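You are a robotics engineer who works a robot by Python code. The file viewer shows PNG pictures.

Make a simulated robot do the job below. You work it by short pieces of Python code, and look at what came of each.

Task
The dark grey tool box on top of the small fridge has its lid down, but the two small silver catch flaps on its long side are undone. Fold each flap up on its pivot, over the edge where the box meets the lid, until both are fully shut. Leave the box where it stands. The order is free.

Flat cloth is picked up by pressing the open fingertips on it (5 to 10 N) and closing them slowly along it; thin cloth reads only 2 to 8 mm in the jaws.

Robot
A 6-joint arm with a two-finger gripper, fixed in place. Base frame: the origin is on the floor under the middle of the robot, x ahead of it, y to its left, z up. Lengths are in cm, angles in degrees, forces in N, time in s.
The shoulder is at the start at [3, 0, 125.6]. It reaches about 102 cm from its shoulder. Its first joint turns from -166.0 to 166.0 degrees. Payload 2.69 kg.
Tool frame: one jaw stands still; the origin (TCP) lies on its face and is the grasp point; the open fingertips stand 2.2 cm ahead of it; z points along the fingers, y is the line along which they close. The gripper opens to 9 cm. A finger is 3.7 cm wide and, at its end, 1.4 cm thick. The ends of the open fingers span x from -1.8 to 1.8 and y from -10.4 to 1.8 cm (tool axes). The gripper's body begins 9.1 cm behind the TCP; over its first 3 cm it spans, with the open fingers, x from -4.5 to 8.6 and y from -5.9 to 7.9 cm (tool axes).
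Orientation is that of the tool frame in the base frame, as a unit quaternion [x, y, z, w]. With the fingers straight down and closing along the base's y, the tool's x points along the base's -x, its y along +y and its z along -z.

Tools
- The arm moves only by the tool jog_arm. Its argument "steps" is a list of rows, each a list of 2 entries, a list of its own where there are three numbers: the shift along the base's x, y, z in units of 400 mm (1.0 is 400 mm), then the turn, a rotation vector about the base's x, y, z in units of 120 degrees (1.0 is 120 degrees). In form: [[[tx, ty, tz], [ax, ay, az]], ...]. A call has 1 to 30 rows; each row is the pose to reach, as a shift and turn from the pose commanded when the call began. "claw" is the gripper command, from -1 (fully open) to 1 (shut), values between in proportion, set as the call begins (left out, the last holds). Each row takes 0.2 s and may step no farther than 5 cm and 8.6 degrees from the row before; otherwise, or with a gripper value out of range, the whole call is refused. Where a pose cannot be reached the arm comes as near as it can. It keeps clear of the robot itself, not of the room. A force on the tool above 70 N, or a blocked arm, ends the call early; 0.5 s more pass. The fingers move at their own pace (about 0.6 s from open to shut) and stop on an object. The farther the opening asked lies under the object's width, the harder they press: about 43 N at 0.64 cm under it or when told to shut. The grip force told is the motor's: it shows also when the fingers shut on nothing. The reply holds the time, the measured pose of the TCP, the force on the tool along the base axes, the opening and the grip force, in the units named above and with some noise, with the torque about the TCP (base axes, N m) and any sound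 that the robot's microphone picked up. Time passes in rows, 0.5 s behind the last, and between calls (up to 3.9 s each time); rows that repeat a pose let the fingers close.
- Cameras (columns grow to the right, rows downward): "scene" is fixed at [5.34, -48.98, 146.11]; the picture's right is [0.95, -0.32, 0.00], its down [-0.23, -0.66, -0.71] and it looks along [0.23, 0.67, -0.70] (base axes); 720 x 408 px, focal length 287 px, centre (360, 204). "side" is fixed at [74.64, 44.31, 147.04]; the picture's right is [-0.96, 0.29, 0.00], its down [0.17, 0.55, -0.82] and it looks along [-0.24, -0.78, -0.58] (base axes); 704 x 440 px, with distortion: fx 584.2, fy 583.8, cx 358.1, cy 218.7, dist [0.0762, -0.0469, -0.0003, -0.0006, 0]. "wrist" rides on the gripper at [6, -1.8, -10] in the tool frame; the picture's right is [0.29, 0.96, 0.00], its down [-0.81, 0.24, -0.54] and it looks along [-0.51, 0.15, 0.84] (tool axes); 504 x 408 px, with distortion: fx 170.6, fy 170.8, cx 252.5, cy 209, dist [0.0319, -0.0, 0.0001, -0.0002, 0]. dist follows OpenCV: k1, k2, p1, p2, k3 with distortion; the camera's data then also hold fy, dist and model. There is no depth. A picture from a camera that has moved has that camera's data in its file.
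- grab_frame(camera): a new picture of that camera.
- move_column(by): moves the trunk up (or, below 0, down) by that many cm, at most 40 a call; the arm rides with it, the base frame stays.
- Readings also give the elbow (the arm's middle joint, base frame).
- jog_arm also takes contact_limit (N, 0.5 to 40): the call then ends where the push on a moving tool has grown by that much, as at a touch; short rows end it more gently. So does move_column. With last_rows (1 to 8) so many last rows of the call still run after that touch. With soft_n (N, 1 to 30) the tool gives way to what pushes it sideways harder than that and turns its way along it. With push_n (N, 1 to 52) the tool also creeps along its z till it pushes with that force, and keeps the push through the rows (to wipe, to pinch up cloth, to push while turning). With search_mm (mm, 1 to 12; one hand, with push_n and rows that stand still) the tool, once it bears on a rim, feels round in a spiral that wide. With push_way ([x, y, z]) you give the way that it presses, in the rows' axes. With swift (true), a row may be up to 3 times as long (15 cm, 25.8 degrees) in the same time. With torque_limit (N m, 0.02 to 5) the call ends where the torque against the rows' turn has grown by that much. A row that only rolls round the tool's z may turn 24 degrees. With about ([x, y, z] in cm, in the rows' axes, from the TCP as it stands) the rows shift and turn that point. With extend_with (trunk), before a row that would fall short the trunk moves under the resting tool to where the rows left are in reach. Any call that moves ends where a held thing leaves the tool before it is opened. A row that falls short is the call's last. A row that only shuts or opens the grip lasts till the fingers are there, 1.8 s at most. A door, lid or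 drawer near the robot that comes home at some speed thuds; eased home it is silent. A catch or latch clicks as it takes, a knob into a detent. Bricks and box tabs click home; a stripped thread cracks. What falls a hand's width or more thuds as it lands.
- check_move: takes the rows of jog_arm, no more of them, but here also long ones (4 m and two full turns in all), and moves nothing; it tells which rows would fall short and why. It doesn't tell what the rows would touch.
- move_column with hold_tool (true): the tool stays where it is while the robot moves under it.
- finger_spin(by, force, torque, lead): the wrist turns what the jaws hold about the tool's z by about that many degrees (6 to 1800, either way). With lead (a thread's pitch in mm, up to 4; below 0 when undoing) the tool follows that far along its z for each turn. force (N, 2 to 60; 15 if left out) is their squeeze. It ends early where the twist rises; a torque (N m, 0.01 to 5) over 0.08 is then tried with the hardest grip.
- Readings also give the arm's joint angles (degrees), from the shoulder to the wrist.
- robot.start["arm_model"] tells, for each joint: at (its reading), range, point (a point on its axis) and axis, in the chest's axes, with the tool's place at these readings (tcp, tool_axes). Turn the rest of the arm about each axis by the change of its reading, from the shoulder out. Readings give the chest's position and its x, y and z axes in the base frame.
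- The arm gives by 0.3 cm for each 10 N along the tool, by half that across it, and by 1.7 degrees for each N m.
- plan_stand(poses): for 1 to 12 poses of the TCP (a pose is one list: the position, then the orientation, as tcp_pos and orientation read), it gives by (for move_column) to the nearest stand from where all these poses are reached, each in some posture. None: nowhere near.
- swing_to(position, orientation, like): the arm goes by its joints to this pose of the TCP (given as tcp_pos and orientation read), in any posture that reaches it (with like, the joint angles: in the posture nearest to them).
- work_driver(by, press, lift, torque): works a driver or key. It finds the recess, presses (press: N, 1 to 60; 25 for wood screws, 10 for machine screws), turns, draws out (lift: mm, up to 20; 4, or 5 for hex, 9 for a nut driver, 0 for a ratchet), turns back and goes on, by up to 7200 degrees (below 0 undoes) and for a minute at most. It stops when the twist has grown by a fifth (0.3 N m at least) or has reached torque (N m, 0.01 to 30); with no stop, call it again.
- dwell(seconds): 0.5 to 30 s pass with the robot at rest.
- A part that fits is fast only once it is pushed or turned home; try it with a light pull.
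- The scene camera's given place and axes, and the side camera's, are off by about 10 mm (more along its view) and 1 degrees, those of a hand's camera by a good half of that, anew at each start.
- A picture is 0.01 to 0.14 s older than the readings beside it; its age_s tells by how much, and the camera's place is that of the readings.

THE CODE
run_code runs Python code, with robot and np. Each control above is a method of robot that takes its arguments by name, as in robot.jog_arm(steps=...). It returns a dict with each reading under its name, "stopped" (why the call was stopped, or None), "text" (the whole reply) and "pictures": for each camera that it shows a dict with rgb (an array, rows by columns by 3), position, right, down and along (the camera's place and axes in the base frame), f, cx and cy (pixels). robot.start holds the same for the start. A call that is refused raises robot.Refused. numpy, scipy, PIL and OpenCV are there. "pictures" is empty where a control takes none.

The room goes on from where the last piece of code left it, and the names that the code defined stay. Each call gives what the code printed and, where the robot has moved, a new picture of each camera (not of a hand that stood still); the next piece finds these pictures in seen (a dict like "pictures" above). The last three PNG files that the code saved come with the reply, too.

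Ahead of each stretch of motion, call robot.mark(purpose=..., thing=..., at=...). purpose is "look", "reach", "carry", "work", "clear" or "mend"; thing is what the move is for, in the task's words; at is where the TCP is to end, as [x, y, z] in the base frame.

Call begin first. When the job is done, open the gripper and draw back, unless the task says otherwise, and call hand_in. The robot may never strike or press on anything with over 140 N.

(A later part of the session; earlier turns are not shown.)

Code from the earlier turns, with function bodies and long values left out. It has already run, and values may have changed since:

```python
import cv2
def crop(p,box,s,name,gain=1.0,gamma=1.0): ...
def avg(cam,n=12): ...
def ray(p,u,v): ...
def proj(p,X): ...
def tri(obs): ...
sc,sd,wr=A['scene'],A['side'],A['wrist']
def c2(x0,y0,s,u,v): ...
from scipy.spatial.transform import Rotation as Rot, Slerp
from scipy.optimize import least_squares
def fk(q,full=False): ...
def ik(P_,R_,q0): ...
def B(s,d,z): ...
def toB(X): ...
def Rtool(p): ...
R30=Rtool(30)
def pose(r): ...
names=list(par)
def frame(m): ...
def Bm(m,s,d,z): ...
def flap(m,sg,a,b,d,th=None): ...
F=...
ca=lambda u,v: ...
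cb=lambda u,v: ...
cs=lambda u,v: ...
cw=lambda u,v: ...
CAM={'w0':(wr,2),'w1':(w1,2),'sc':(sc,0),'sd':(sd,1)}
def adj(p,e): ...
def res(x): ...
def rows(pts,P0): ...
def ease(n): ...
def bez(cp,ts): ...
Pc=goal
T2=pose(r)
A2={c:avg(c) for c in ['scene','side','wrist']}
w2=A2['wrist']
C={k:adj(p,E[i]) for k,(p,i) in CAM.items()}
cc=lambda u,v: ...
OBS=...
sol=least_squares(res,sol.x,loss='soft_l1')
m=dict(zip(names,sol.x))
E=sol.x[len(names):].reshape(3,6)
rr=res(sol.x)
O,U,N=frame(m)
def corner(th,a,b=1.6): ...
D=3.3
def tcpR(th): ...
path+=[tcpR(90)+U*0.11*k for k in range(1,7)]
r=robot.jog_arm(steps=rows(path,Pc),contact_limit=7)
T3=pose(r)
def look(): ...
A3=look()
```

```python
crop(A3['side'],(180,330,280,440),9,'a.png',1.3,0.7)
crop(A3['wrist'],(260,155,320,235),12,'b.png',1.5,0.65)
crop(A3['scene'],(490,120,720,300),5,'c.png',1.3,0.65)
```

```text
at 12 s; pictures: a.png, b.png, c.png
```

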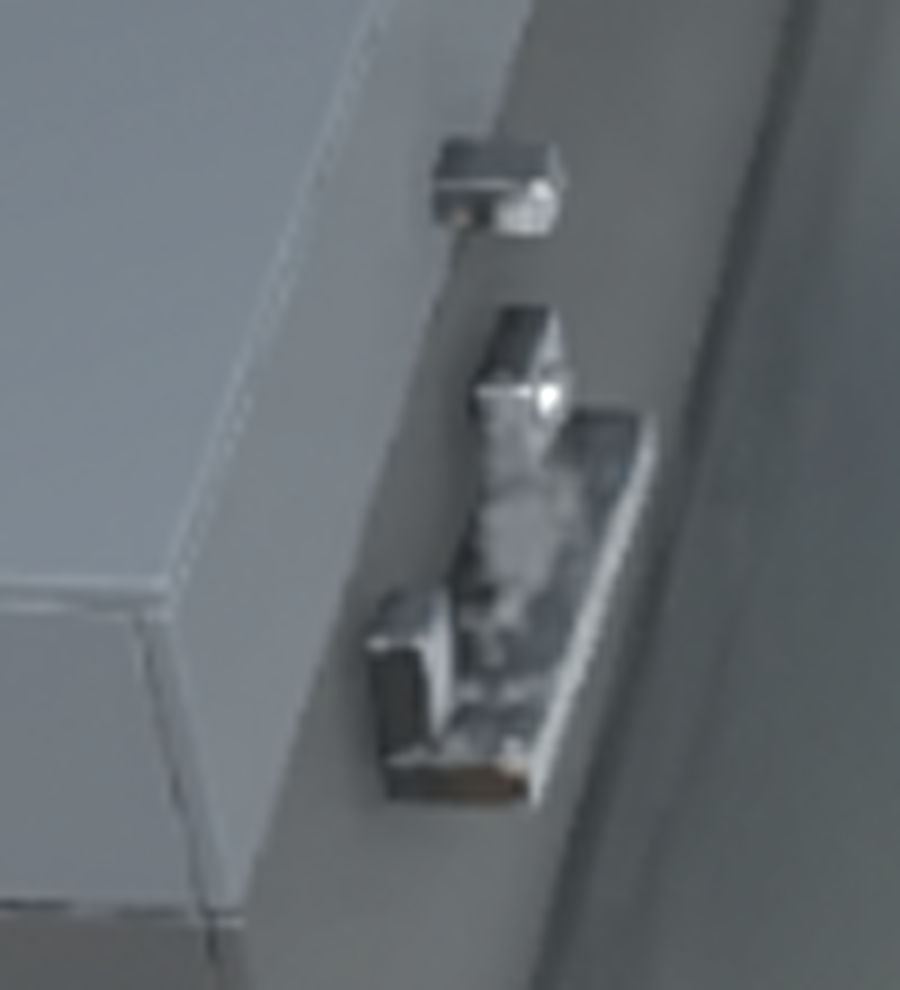

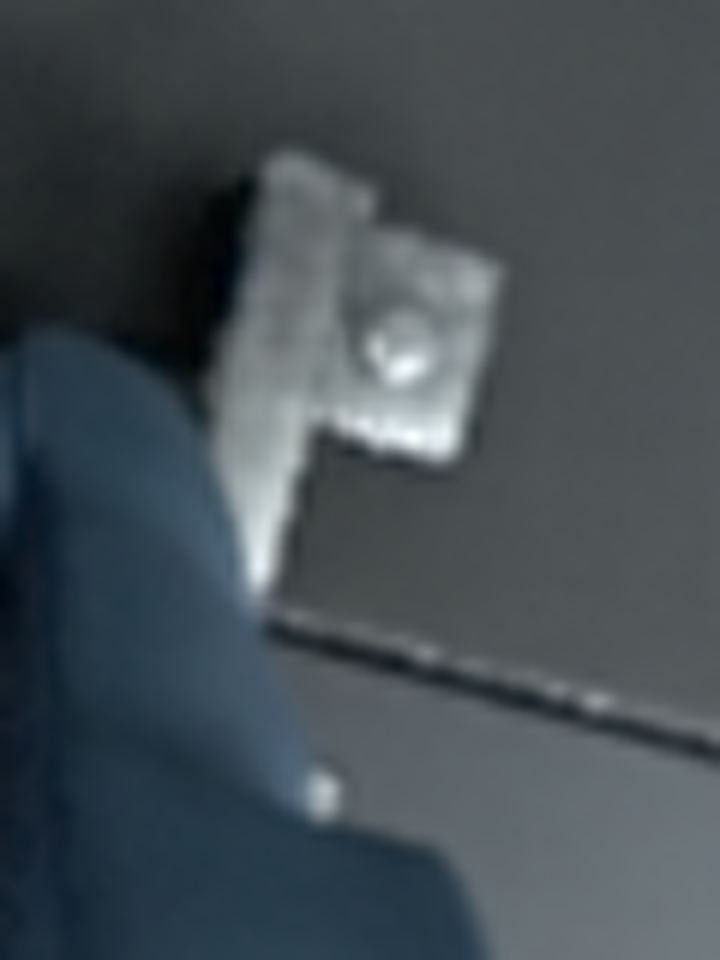

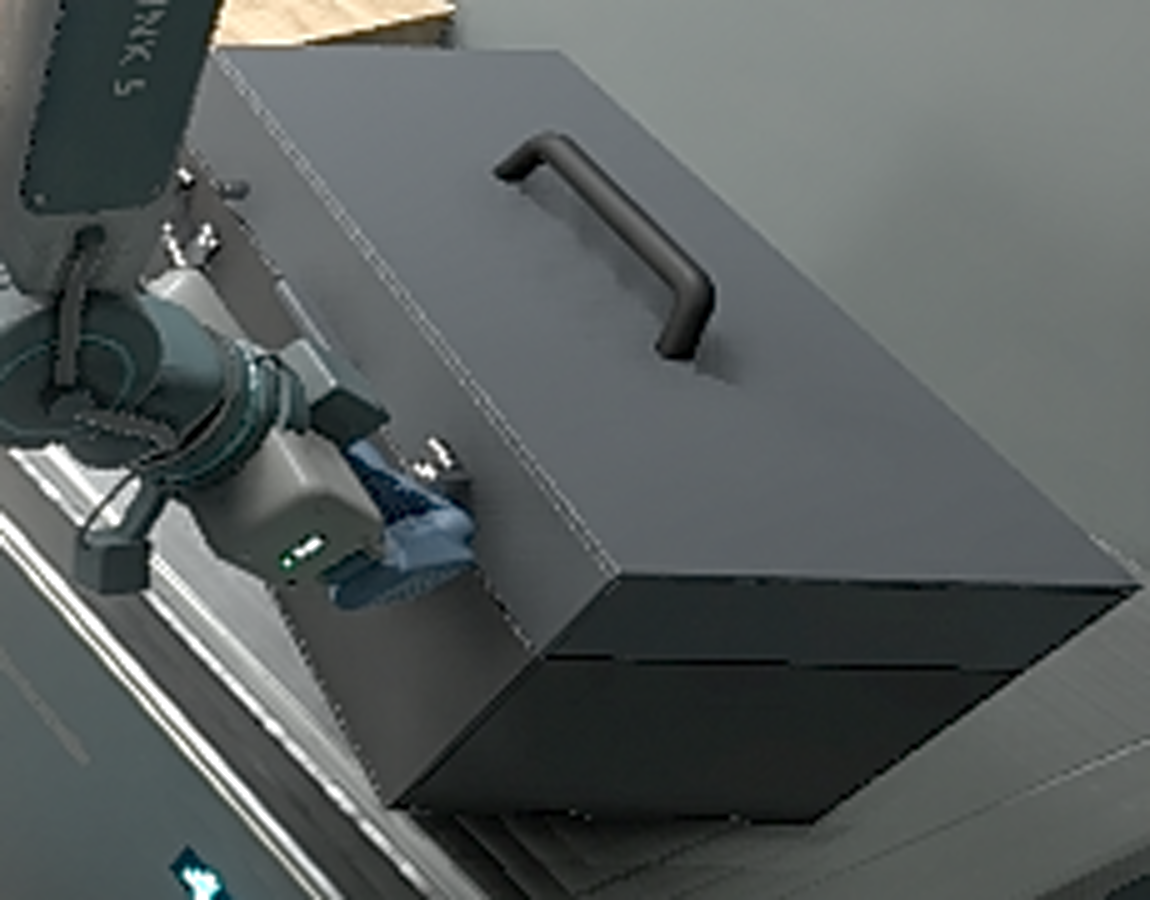

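```python
w3=A3['wrist'];CAM['w3']=(w3,2)
C={k:adj(p,E[i]) for k,(p,i) in CAM.items()}
cd=lambda u,v:c2(180,330,9,u,v); ce=lambda u,v:c2(260,155,12,u,v)
O3=[('sc','tf',-1,cs(620,571),.5),('sc','tb',1,cs(558,51),.6),('sc','tb',-1,cs(1143,586),.7),('sc','sm',-1,cs(540,657),.5),('sc','bf',-1,cs(390,806),.6),('sc','bb',-1,cs(815,824),.8),
('sd','tf',-1,c2(240,160,8,301,90),.6),('sd','tf',1,cd(168,590),.7),('sd','sm',1,cd(243,915),.8),('sd','stud',1,cd(545,190),1.),('sd','ot',1,cd(530,762),.6),('sd','ob',1,cd(535,805),.6),('sd','it',1,cd(648,415),.6),
('w3','sm',-1,c2(150,100,4,167,325),1.),('w3','piv',-1,ce(400,345),1.),('w3','bf',-1,(225.5,45.5),1.5)]
def res3(x):
    mm=dict(m);mm['ox'],mm['oy'],mm['yaw']=x
    return np.concatenate([(proj(C[c],F[f](mm,g))[0]-np.array(uv))/s for c,f,g,uv,s in O3])
s3=least_squares(res3,[m['ox'],m['oy'],m['yaw']],loss='soft_l1');print(s3.x,res3(s3.x).round(1).reshape(-1,2).tolist())
m3=dict(m);m3['ox'],m3['oy'],m3['yaw']=s3.x
print('centre shift',Bm(m3,0,-10,0)-Bm(m,0,-10,0))
def onface(mm,cam,uv,d):
    o,u,n=frame(mm);p,rr=ray(cam,*uv);t=(d-(p-o)@n)/(rr@n);X=p+t*rr-o;return np.array([X@u,X[2]]).round(2)
for nm,uv,d in [('fin outer a',ce(265,152),2.05),('fin outer b',ce(208,390),2.05),('fin inner a',ce(375,190),2.05),('fin inner b',ce(272,590),2.05),('blk1',ce(503,262),1),('blk2',ce(457,465),1),('blk3',ce(320,425),1),('piv',ce(400,345),1.06),('seam a',ce(280,625),0),('seam b',ce(715,745),0)]:
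    print(nm,onface(m3,C['w3'],uv,d))
O,U,N=frame(m3);print(toB(r['tcp_pos']))
```

```text
[ 70.89150124 -11.97912323 -20.85748793] [[-0.4, 1.1], [0.5, 1.2], [-0.8, 0.0], [-0.0, -0.9], [0.3, 0.8], [0.3, -1.0], [-0.1, 1.4], [-0.2, 0.7], [-1.0, -0.0], [1.0, -0.5], [0.2, -0.8], [-0.0, 1.2], [0.6, -0.9], [0.4, -1.9], [-1.5, -2.6], [0.6, 1.3]]
centre shift [0.37739211 0.69159306 0.        ]
fin outer a [-12.4   94.49]
fin outer b [-12.35  96.25]
fin inner a [-11.53  94.51]
fin inner b [-11.5   97.52]
blk1 [-10.01  94.44]
blk2 [-9.94 96.08]
blk3 [-11.11  96.08]
piv [-10.67  95.31]
seam a [-10.66  97.6 ]
seam b [-6.6  97.59]
[-13.95   3.18  98.64]
at 12 s; pictures: none, as the robot has not moved
```

```python
print(r['stopped']);Pc=path[-1].copy();Rc=R30.copy();print(toB(Pc))
RL=Rtool(30)@Rot.from_euler('z',90,degrees=True).as_matrix()
def cornerL(th,a,b=1.6):
    t=np.radians(th);return m3['sp']+a*np.cos(t)+b*np.sin(t), m3['zp']+a*np.sin(t)-b*np.cos(t)
DL=3.15
def tcpL(th):
    s,z=cornerL(th,3.5+1.0*(th-10)/80);return B(s+1.8,DL,z-1.0)
print([tuple(toB(tcpL(t)).tolist()) for t in (10,30,50,70,90)])
s0,d0,z0=toB(Pc)
goal=B(16.4,5.4,91.8)
n=20;ts=ease(n)
cp=[Pc,B(s0-1.2,d0+4,z0),B(s0-1,10.5,z0),B(0,9,96),B(15,8.5,92),goal]
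path=bez(cp,ts)
rv=Rot.from_matrix(RL@Rc.T).as_rotvec()
fr=np.clip((np.arange(1,n+1)-3)/(n-3),0,1);fr=0.5*fr+0.5*fr*fr*(3-2*fr)
steps=[[[float(v) for v in (p-Pc)/40],[float(v) for v in np.degrees(rv)*f/120]] for p,f in zip(path,fr)]
prev=Pc
for p,f in zip(path,fr):
    print(toB(p),round(np.linalg.norm(p-prev),2),round(f*90,1));prev=p
print(robot.check_move(steps=steps)['text'])
```

```text
None
[-13.84   3.17  98.42]
[(16.4, 3.15, 93.15), (16.73, 3.15, 94.61), (16.48, 3.15, 96.16), (15.64, 3.15, 97.57), (14.28, 3.15, 98.62)]
[-13.88   3.32  98.42] 0.15 0.0
[-13.99   3.73  98.42] 0.42 0.0
[-14.12   4.35  98.41] 0.64 0.0
[-14.18   5.14  98.39] 0.79 3.1
[-14.01   6.    98.34] 0.88 7.0
[-13.44   6.86  98.21] 1.04 11.7
[-12.28   7.62  97.98] 1.4 16.9
[-10.42   8.23  97.62] 1.99 22.6
[-7.81  8.63 97.11] 2.68 28.7
[-4.56  8.81 96.45] 3.32 35.1
[-0.87  8.79 95.68] 3.78 41.7
[ 2.99  8.59 94.86] 3.95 48.3
[ 6.68  8.25 94.04] 3.8 54.9
[ 9.92  7.8  93.3 ] 3.36 61.3
[12.51  7.3  92.69] 2.7 67.4
[14.36  6.77 92.26] 1.97 73.1
[15.5   6.25 91.99] 1.29 78.3
[16.1   5.81 91.86] 0.75 83.0
[16.34  5.51 91.81] 0.39 86.9
[16.4  5.4 91.8] 0.13 90.0
every row is in reach
at 12 s; pictures: scene, wrist, side
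```

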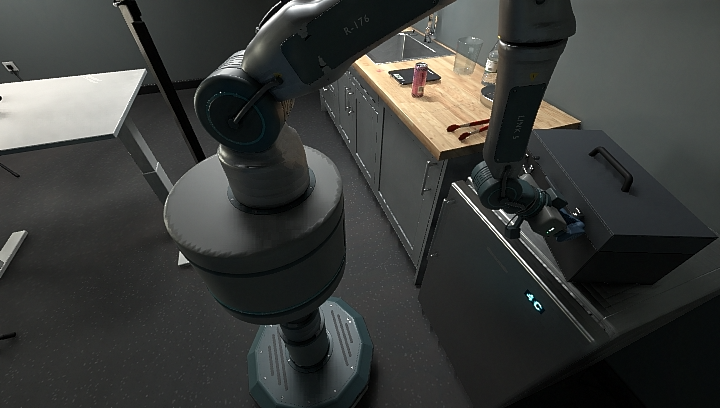

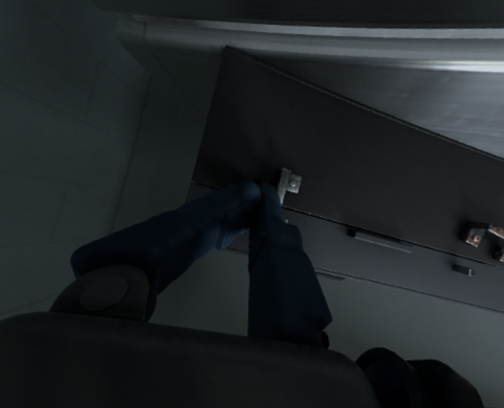

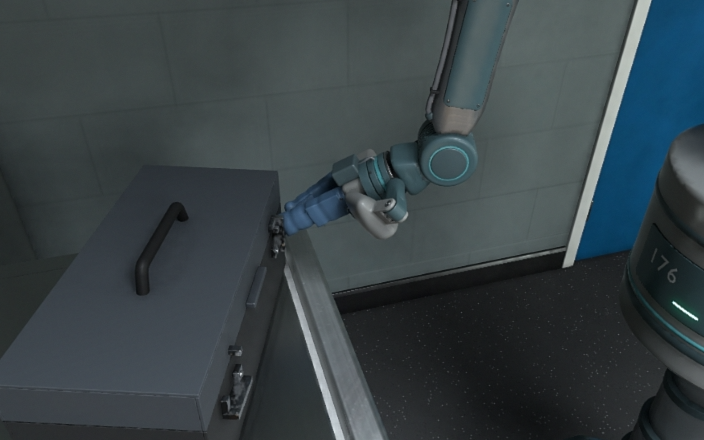

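```python
cn=tri([(sc,440,152),(wr,380,206)]);print('counter corner',cn)
assert cn[0][1]>22 or cn[0][2]<88
robot.mark(purpose='reach',thing='left catch flap of the tool box',at=[float(v) for v in goal])
r=robot.jog_arm(steps=steps);Pc=goal.copy();Rc=RL
print(r['text'],toB(r['tcp_pos']));T4=pose(r)
A4=look()
crop(A4['wrist'],(130,20,400,330),3.5,'a.png',1.5,0.65)
crop(A4['side'],(200,320,350,440),8,'b.png',1.3,0.7)
crop(A4['scene'],(480,130,640,290),7,'c.png',1.5,0.6)
```

```text
counter corner (array([59.05, 21.17, 88.35]), [0.71, 0.71])
Traceback (most recent call last):
  File "code16", line 3, in <module>
    assert cn[0][1]>22 or cn[0][2]<88
           ^^^^^^^^^^^^^^^^^^^^^^^^^^
AssertionError
at 12 s; pictures: none, as the robot has not moved
```

```python
cn=tri([(C['sc'],440,152),(C['w0'],380,206)]);print('counter corner',cn)
hull=np.array([[x,y,z] for x in(-4.5,9.5) for y in(-5.9,7.9) for z in(-9.1,-17)])
worst=9e9;low=9e9
for p,f in zip(path,fr):
    H=p+(Rot.from_rotvec(rv*f).as_matrix()@Rc@hull.T).T
    gap=np.hypot(np.maximum(cn[0][1]-H[:,1],0),np.maximum(H[:,2]-cn[0][2],0));worst=min(worst,gap.min());low=min(low,H[:,2].min())
print('gap to counter',worst,'lowest',low)
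if worst>2 and low>88:
    robot.mark(purpose='reach',thing='left catch flap of the tool box',at=[float(v) for v in goal])
    r=robot.jog_arm(steps=steps);Pc=goal.copy();Rc=RL
    print(r['text'],toB(r['tcp_pos']));T4=pose(r)
    A4=look()
    crop(A4['wrist'],(130,20,400,330),3.5,'a.png',1.5,0.65)
    crop(A4['side'],(200,320,350,440),8,'b.png',1.3,0.7)
    crop(A4['scene'],(480,130,640,290),7,'c.png',1.5,0.6)
```

```text
counter corner (array([56.44, 17.9 , 91.77]), [0.62, 0.62])
gap to counter 0.0 lowest 89.33468550807174
at 12 s; pictures: none, as the robot has not moved
```

```python
def plane(cam,a,b):
    o,r1=ray(cam,*a);_,r2=ray(cam,*b);n=np.cross(r1,r2);return o,n/np.linalg.norm(n)
for uv in [cb(810,364),cb(975,377)]:
    o,n=plane(C['sc'],(441,152.5),(582,122))
    p,d=ray(C['w1'],*uv);t=((o-p)@n)/(d@n);X=p+t*d;print('edge pt',X.round(1))
p,d=ray(C['sc'],440,152);print('corner at that height',(p+d*(X[2]-p[2])/d[2]).round(1))
# hand's parts in tool axes: triangulate the camera housing and bulge from scene+side of the present pose
T=T3
def toT(X): return (T[1].T@(X-T[0])).round(1)
for nm,a in [('cam housing low',c2(500,170,8,130,548)),('cam housing low2',c2(500,170,8,70,548))]:
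    p,d=ray(C['sc'],*a);print(nm,[toT(p+d*t).tolist() for t in (68,70,72,74,76)])
p,d=ray(C['sd'],*c2(240,160,8,1140,632));print('bulge',[toT(p+d*t).tolist() for t in (80,82,84,86,88)])
for th in (10,30,50,90):
    P_=tcpL(th) if th>10 else goal
    print(th,[(P_+RL@np.array(v)).round(1).tolist() for v in [(8.6,-4,-9.1),(8.6,-4,-13),(4.5,-5.9,-9.1),(10,3,-14)]])
crop(A3['scene'],(400,100,640,290),5,'a.png',1.5,0.6)
```

```text
edge pt [93.4 20.  90.6]
edge pt [90.5 19.7 90.8]
corner at that height [57.5 20.  90.8]
cam housing low [[6.4, -4.4, -12.5], [7.1, -3.2, -11.0], [7.8, -2.1, -9.5], [8.5, -1.0, -8.0], [9.3, 0.1, -6.5]]
cam housing low2 [[7.4, -4.0, -13.3], [8.2, -2.8, -11.8], [8.9, -1.7, -10.3], [9.7, -0.6, -8.9], [10.4, 0.5, -7.4]]
bulge [[6.6, 3.5, -10.7], [7.6, 1.9, -10.1], [8.7, 0.4, -9.5], [9.7, -1.2, -8.9], [10.8, -2.8, -8.3]]
10 [[65.5, 16.8, 92.9], [62.4, 18.0, 94.8], [63.2, 13.3, 91.2], [65.3, 18.4, 101.4]]
30 [[67.7, 16.3, 95.7], [64.6, 17.5, 97.6], [65.4, 12.8, 94.0], [67.5, 17.9, 104.2]]
50 [[67.6, 16.1, 97.2], [64.5, 17.3, 99.2], [65.3, 12.6, 95.6], [67.4, 17.7, 105.8]]
90 [[66.9, 14.0, 99.7], [63.7, 15.2, 101.7], [64.5, 10.5, 98.1], [66.7, 15.6, 108.2]]
at 12 s; pictures: a.png
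```

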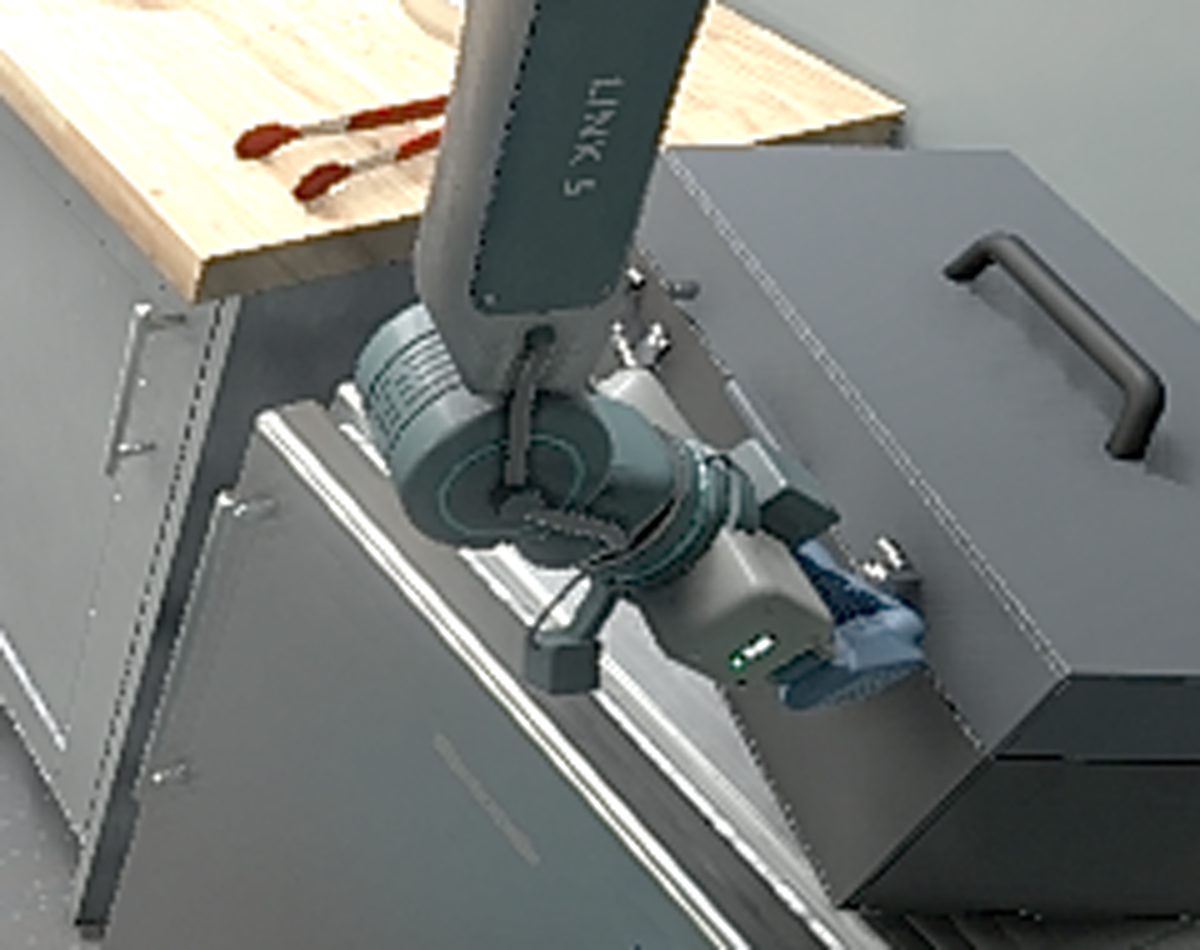

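```python
robot.mark(purpose='reach',thing='left catch flap of the tool box',at=[float(v) for v in goal])
r=robot.jog_arm(steps=steps);Pc=goal.copy();Rc=RL
print(r['stopped'],r['text'],toB(r['tcp_pos']));T4=pose(r)
A4=look()
crop(A4['wrist'],(130,20,400,330),3.5,'a.png',1.5,0.65)
crop(A4['side'],(200,320,350,440),8,'b.png',1.3,0.7)
crop(A4['scene'],(480,130,640,290),7,'c.png',1.5,0.6)
```

```text
None time: 17.1
tcp_pos: [71.56, 5.36, 91.88]
orientation: [0.714, 0.491, 0.284, 0.41]
contact_force: [0.2, -0.6, 0.6]
moment: [-0.02, 0.01, -0.03]
grip_width: 0.0
grasp_force: 33.6
joint angles: [-14.4, 64.4, 0.0, 102.4, 40.9, -49.6, 80.4]
elbow: [40.29, 9.27, 139.31]
joints allow a turn about the tool's z of: [90.0, -250.0]
trunk travel left (down, up): [-32.5, 21.5]
chest position: [0.57, 0.01, 125.56]
chest axes: [[1.0, 0.0, -0.0037], [0.0, 1.0, -0.0007], [0.0037, 0.0007, 1.0]] [16.44  5.55 91.88]
at 17 s; pictures: scene, wrist, side, a.png, b.png, c.png
```

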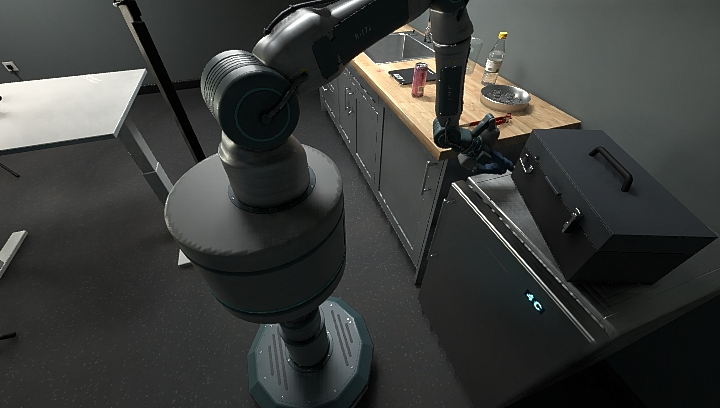

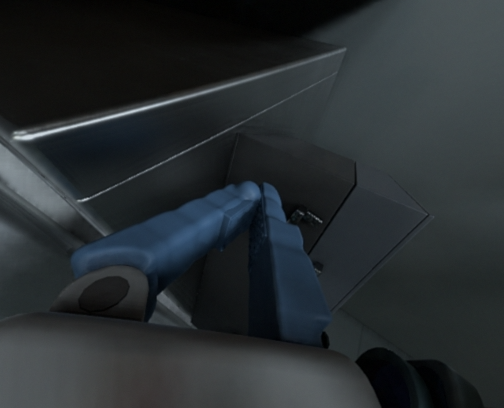

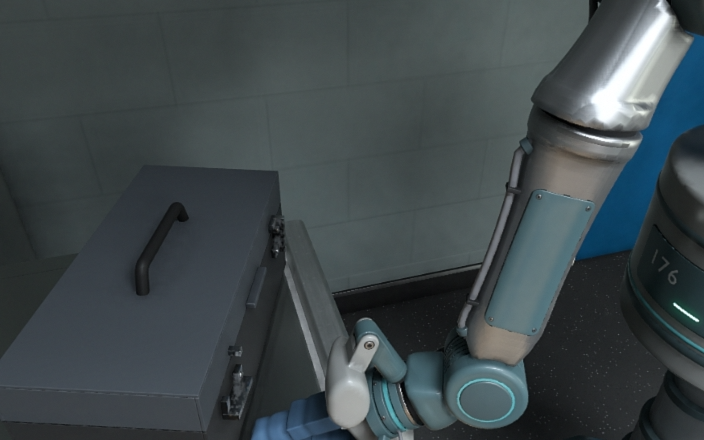

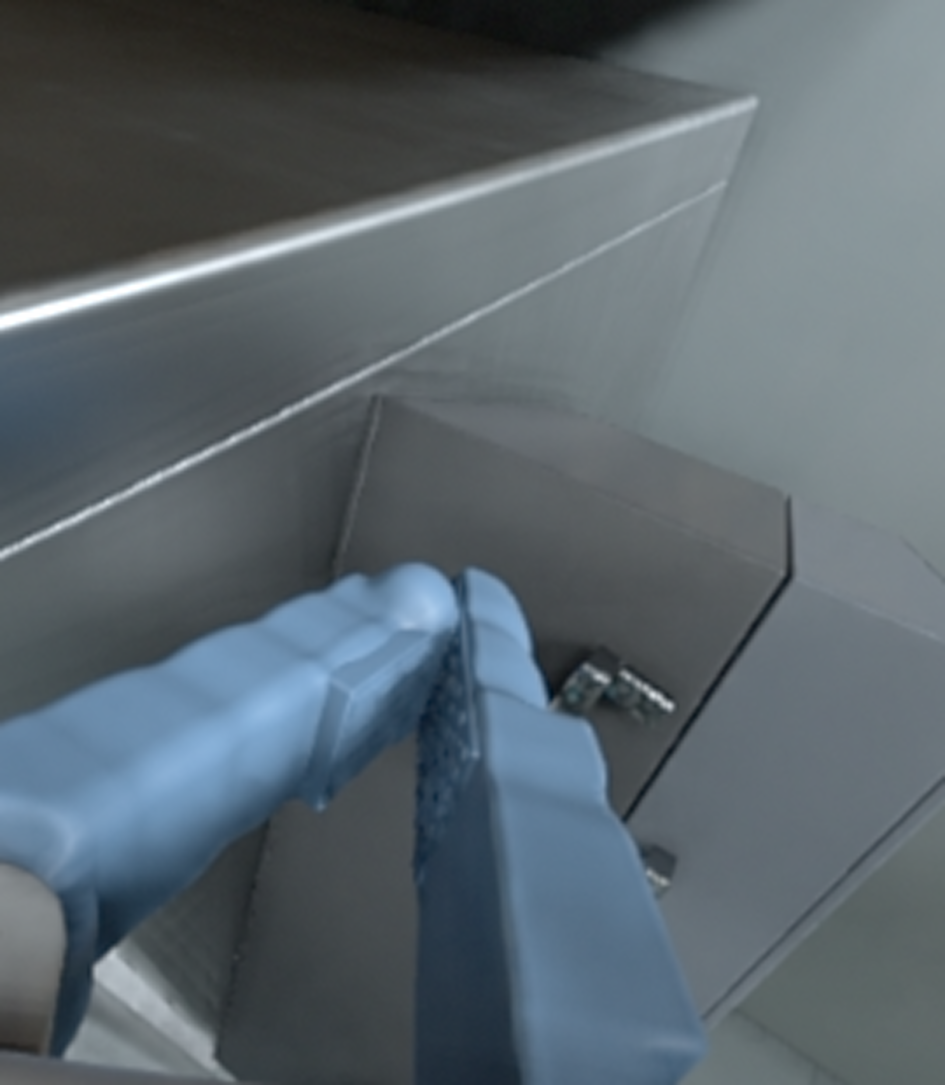

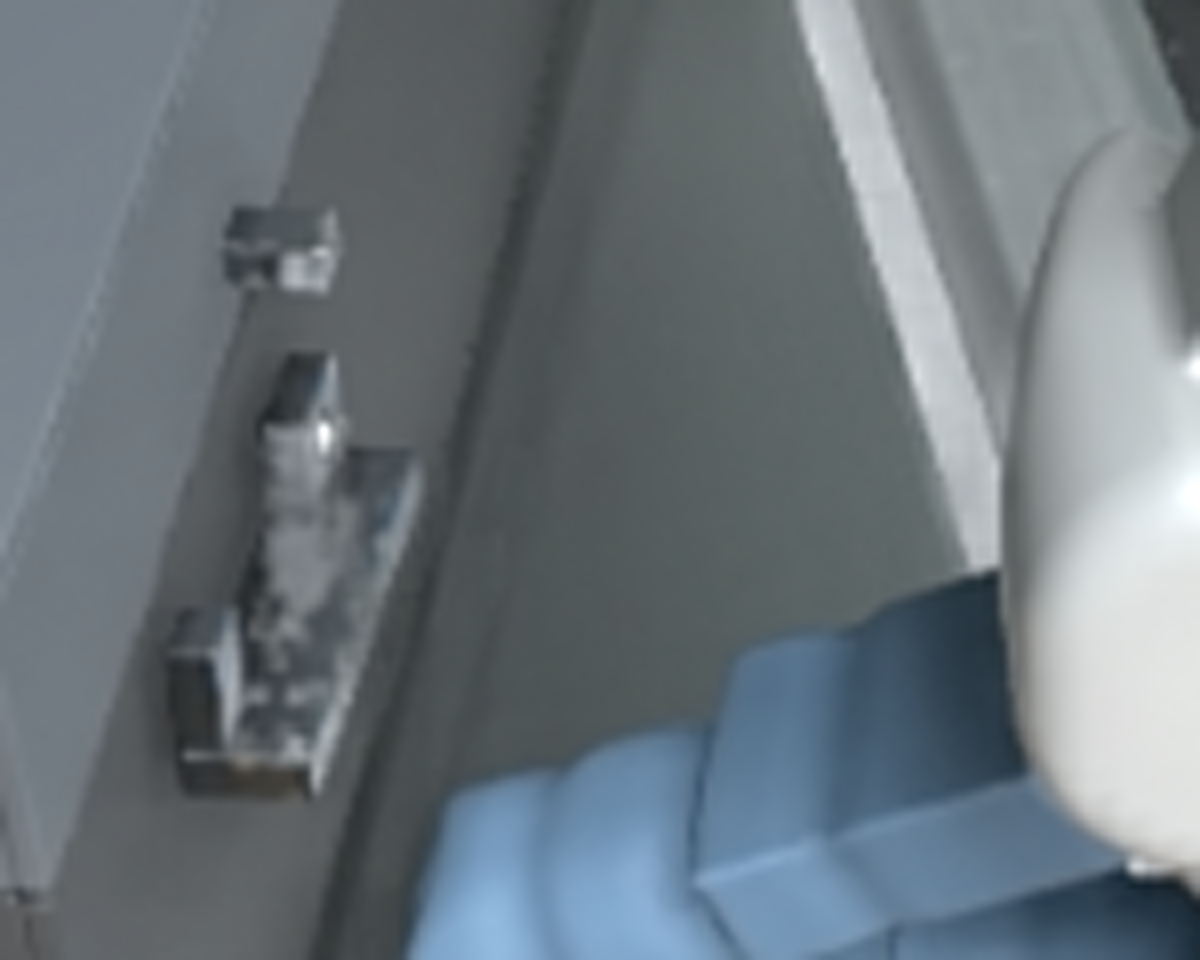

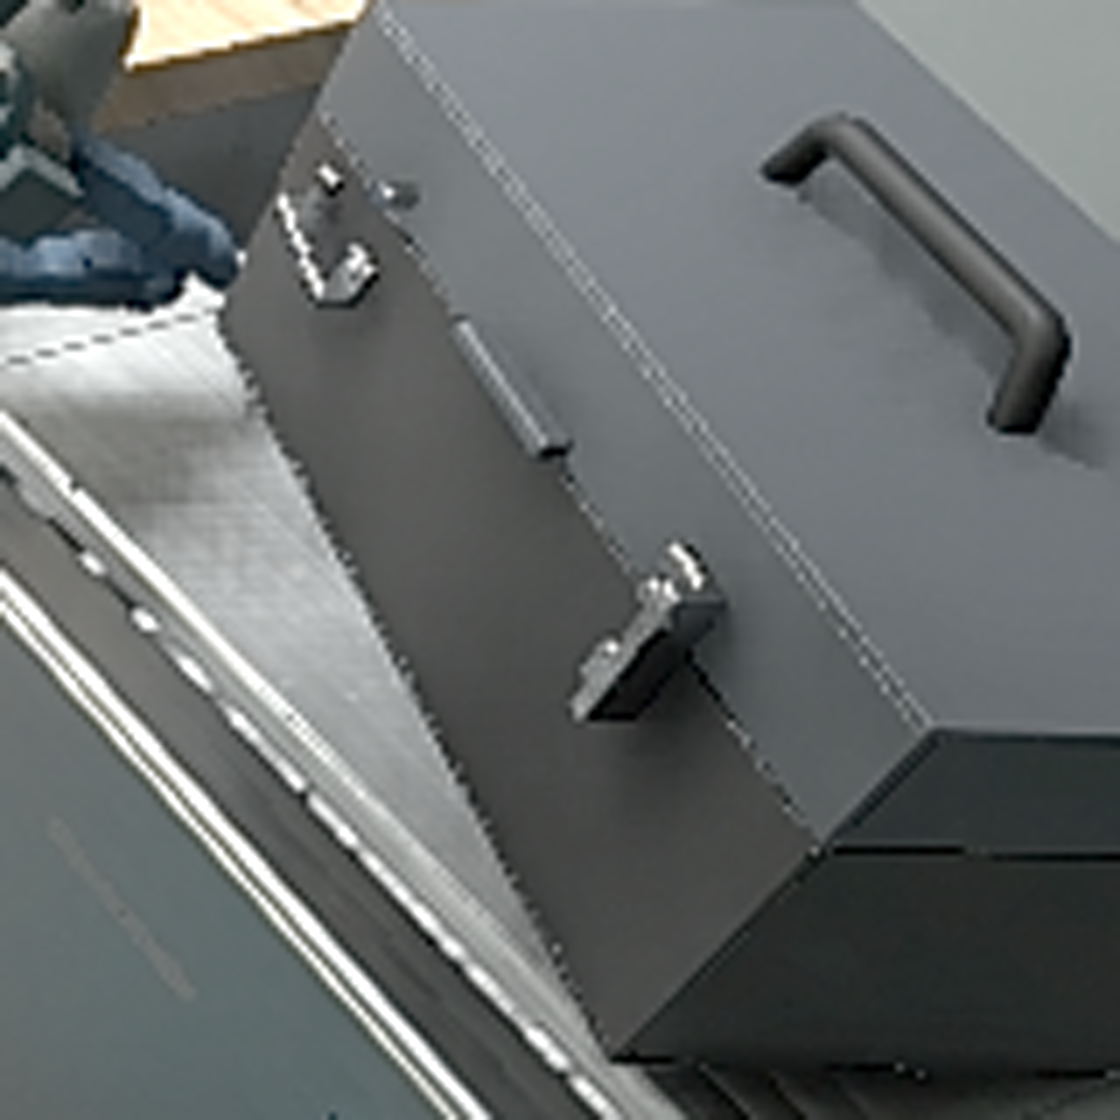

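```python
w4=A4['wrist'];CAM['w4']=(w4,2)
cf=lambda u,v:c2(130,20,3.5,u,v)
F['f4']=lambda m,g:T4[0]+T4[1]@np.array([g*m['fw'],0.4,m['fz']])
O4=[('w4','bf',1,cf(378,396),.8),('w4','sm',1,cf(790,575),.8),('w4','tf',1,(433.5,217.5),1.),('w4','stud',1,cf(657,880),1.2),('sd','f4',-1,c2(200,320,8,450,796),1.5)]
O3b=O3+O4
C={k:adj(p,E[i]) for k,(p,i) in CAM.items()}
for c,f,g,uv,s in O4: print(f,proj(C[c],F[f](m3,g))[0].round(1),np.round(uv,1))
def resall(x):
    base=res(x[:-3]);mm=dict(zip(names,x));EE=x[len(names):-3].reshape(3,6);mm['ox'],mm['oy'],mm['yaw']=x[-3:]
    CC={k:adj(p,EE[i]) for k,(p,i) in CAM.items()}
    return np.r_[base,np.concatenate([(proj(CC[c],F[f](mm,g))[0]-np.array(uv))/s for c,f,g,uv,s in O3b])]
sa=least_squares(resall,np.r_[sol.x,s3.x],loss='soft_l1')
m4=dict(zip(names,sa.x));E4=sa.x[len(names):-3].reshape(3,6);m4['ox'],m4['oy'],m4['yaw']=sa.x[-3:]
print({k:round(float(v),2) for k,v in m4.items()});print(E4.round(2));print(resall(sa.x)[-10:].round(1))
print('left pivot in the working frame',toB(Bm(m4,m4['sp'],0,m4['zp'])),'was',m3['sp'],m3['zp'])
```

```text
bf [236.3 137.4] [238.  133.1]
sm [351.4 187.7] [355.7 184.3]
tf [424.8 218.7] [433.5 217.5]
stud [315.1 275. ] [317.7 271.4]
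f4 [258.3 428.9] [256.2 419.5]
{'ox': 70.96, 'oy': -11.82, 'yaw': -20.78, 'L': 19.79, 'W': 19.73, 'zt': 102.95, 'zm': 97.62, 'zb': 85.4, 'sp': 10.91, 'zp': 95.33, 'dp': 1.04, 'zs': 99.08, 'ds': 1.4, 'a0': -0.76, 'a1': 5.15, 'bi': 0.85, 'bo': 1.62, 'df': 2.03, 'tm': 9.99, 'tp': 10.54, 'fw': 1.67, 'fz': 2.19}
[[ 0.04 -0.74  0.65  0.07  0.11  0.04]
 [-0.2  -0.67  0.57 -0.28  0.5  -0.4 ]
 [-0.22  0.52 -1.5   1.35  0.3  -0.29]]
[-0.4  0.6 -0.1 -0.2 -1.6 -1.9  0.   1.2  2.   5.5]
left pivot in the working frame [11.09  0.   95.33] was 10.879393295473331 95.11992696178297
at 17 s; pictures: none, as the robot has not moved
```

```python
DL=3.05
def tcpL(th):
    s,z=cornerL(th,3.5+1.0*(th-10)/80);return B(s+0.1+1.85,DL,z+0.1-1.0)
path=bez([Pc,B(16.45,DL,91.8),B(16.45,DL,92.0),tcpL(10)],[.1,.25,.42,.62,.82,1])
path+=[tcpL(t) for t in np.linspace(10,82,14)[1:]]
path+=[tcpL(t) for t in np.linspace(82,90,5)[1:]]
path+=[tcpL(90)-U*0.1*k for k in range(1,4)]
print(len(path),toB(path[-1]))
robot.mark(purpose='work',thing='left catch flap of the tool box',at=[float(v) for v in path[-1]])
r=robot.jog_arm(steps=rows(path,Pc),contact_limit=7)
print(r['stopped'],r['text'],toB(r['tcp_pos']));T5=pose(r)
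A5=look()
crop(A5['wrist'],(130,60,400,330),3.5,'a.png',1.5,0.65)
crop(A5['side'],(180,320,330,440),8,'b.png',1.3,0.7)
crop(A5['scene'],(480,110,640,290),6,'c.png',1.5,0.6)
```

```text
26 [14.13  3.05 98.72]
None time: 22.7
tcp_pos: [73.16, 2.53, 98.68]
orientation: [0.714, 0.492, 0.284, 0.409]
contact_force: [1.4, 4.2, 0.1]
moment: [0.04, -0.02, 0.06]
grip_width: 0.0
grasp_force: 33.0
joint angles: [-10.8, 55.7, 0.0, 105.9, 39.8, -45.0, 76.7]
elbow: [38.21, 6.56, 145.12]
joints allow a turn about the tool's z of: [90.0, -250.0]
trunk travel left (down, up): [-32.5, 21.5]
chest position: [0.57, 0.06, 125.56]
chest axes: [[1.0, 0.0002, -0.0037], [-0.0002, 1.0, -0.0011], [0.0037, 0.0011, 1.0]] [14.37  3.05 98.68]
at 23 s; pictures: scene, wrist, side, a.png, b.png, c.png
```

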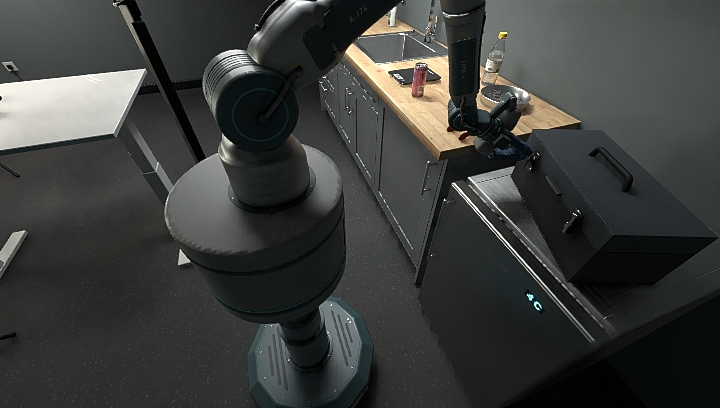

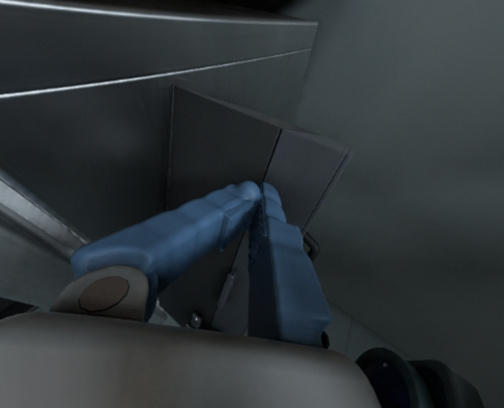

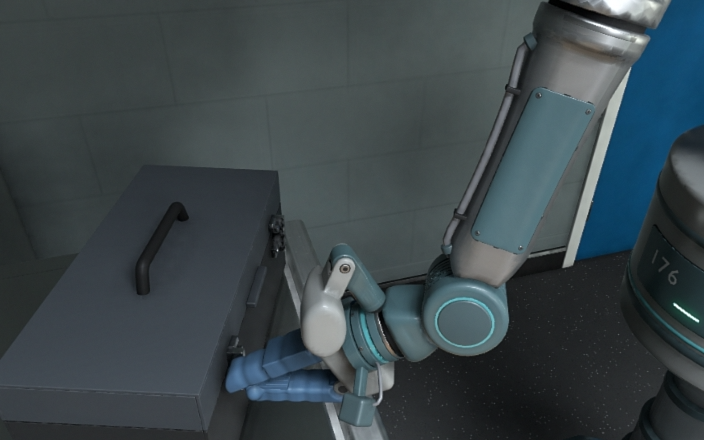

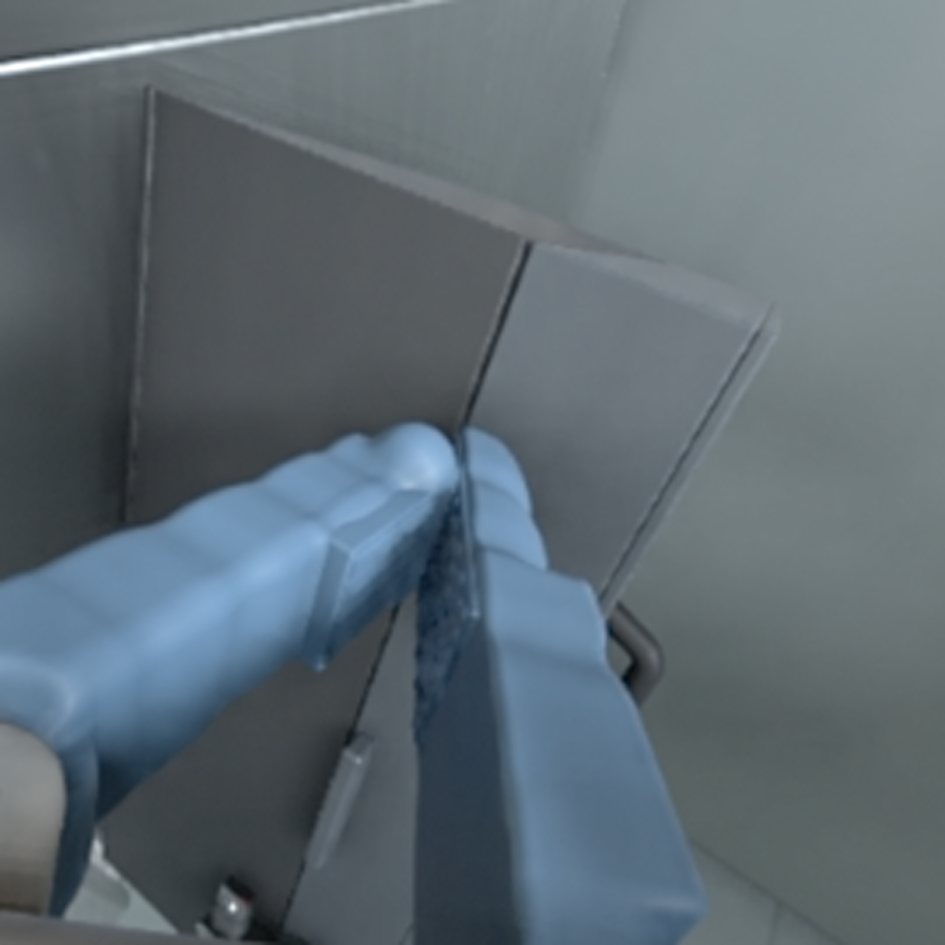

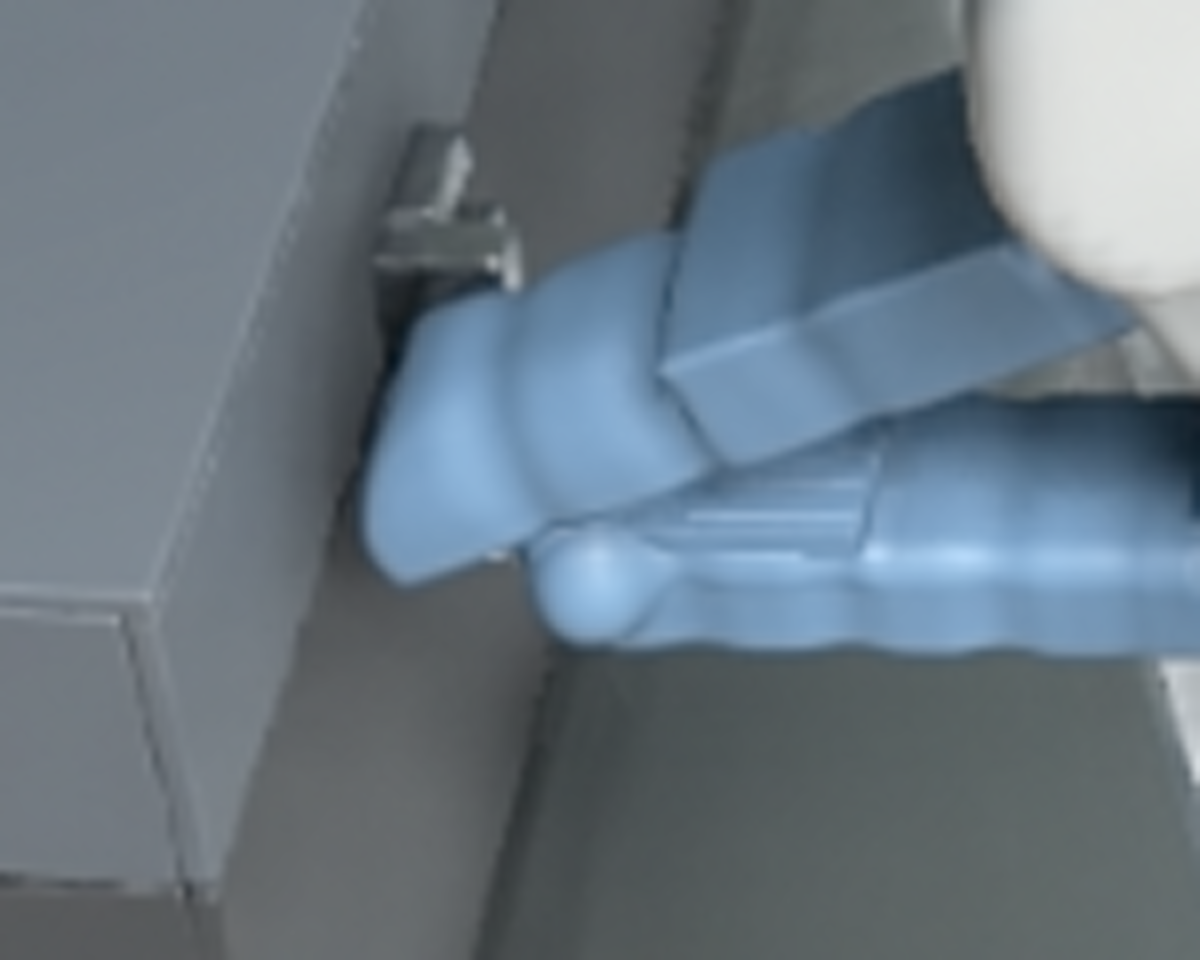

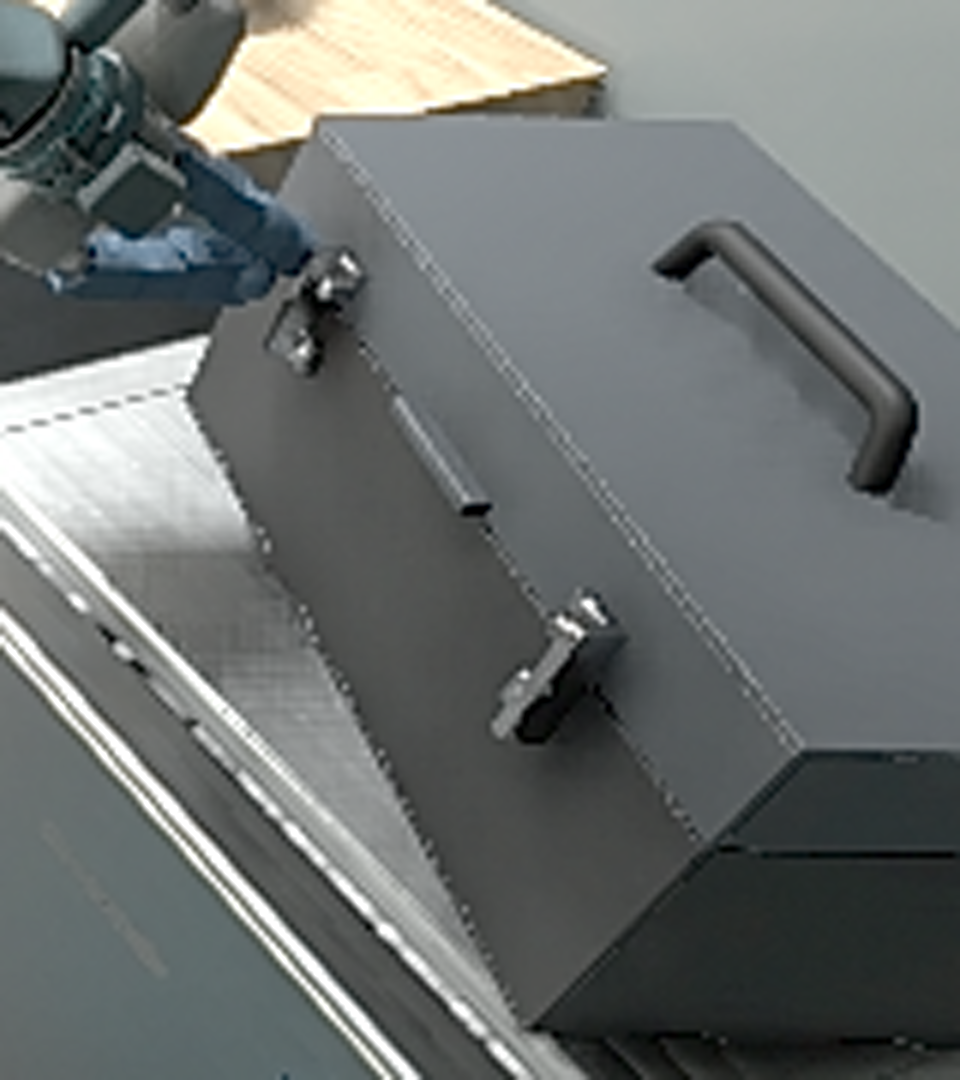

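```python
C={k:adj(p,E4[i]) for k,(p,i) in CAM.items()}
for th in (80,85,90):
    print(th,[((proj(C['sd'],flap(m4,1,m4['a1'],b,d,th))[0]-[180,320])*8).round().tolist() for b,d in [(m4['bo'],2.03),(m4['bi'],2.03),(m4['bo'],0.2),(-0.8,0.9)]])
print('corner',((proj(C['sd'],F['tf'](m4,1))[0]-[180,320])*8).round())
for nm,box in [('side',(130,160,200,310)),('side',(0,370,215,440)),('scene',(585,135,715,290))]:
    a=A4[nm]['rgb'][box[1]:box[3],box[0]:box[2]].mean(2).astype(np.float32);b=A5[nm]['rgb'][box[1]:box[3],box[0]:box[2]].mean(2).astype(np.float32)
    Wm=np.eye(2,3,dtype=np.float32);cv2.findTransformECC(a,b,Wm,cv2.MOTION_TRANSLATION);print(nm,Wm[:,2])
```

```text
80 [[486.0, 342.0], [498.0, 288.0], [344.0, 334.0], [440.0, 174.0]]
85 [[492.0, 305.0], [505.0, 255.0], [350.0, 298.0], [448.0, 148.0]]
90 [[499.0, 270.0], [512.0, 224.0], [358.0, 262.0], [457.0, 125.0]]
corner [149. 607.]
side [ 0.2567265  -0.33750087]
side [ 1.1009498 -0.6574003]
scene [0.34484363 0.32866755]
at 23 s; pictures: none, as the robot has not moved
```

```python
Pc=path[-1].copy();s0,d0,z0=toB(Pc)
goal=B(15.5,14,107)
ts=np.sin(np.linspace(0,1,10)[1:]*np.pi/2)*0.5+ease(9)*0.5
path=bez([Pc,B(s0+1.6,d0+5,z0+0.5),B(15.5,11,101.5),goal],ts)
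robot.mark(purpose='clear',thing='left catch flap of the tool box',at=[float(v) for v in goal])
r=robot.jog_arm(steps=rows(path,Pc),claw=-1);Pc=goal
print(r['stopped'],r['text'],toB(r['tcp_pos']))
A6=look()
crop(A6['wrist'],(150,130,330,330),5,'a.png',1.5,0.65)
crop(A6['side'],(180,190,330,440),4,'b.png',1.3,0.7)
crop(A6['scene'],(490,120,720,300),5,'c.png',1.5,0.6)
```

```text
None time: 24.8
tcp_pos: [63.27, 7.65, 107.06]
orientation: [0.714, 0.493, 0.284, 0.408]
contact_force: [-0.6, 0.3, 0.2]
moment: [-0.01, -0.01, 0.02]
grip_width: 8.93
grasp_force: 0.0
joint angles: [-19.9, 40.2, 0.0, 123.9, 48.7, -48.4, 76.3]
elbow: [30.31, 9.74, 154.08]
joints allow a turn about the tool's z of: [90.0, -240.0]
trunk travel left (down, up): [-32.5, 21.5]
chest position: [0.48, 0.19, 125.59]
chest axes: [[1.0, 0.0, -0.0029], [0.0, 1.0, -0.0009], [0.0029, 0.0009, 1.0]] [ 15.63  14.11 107.06]
at 25 s; pictures: scene, wrist, side, a.png, b.png, c.png
```

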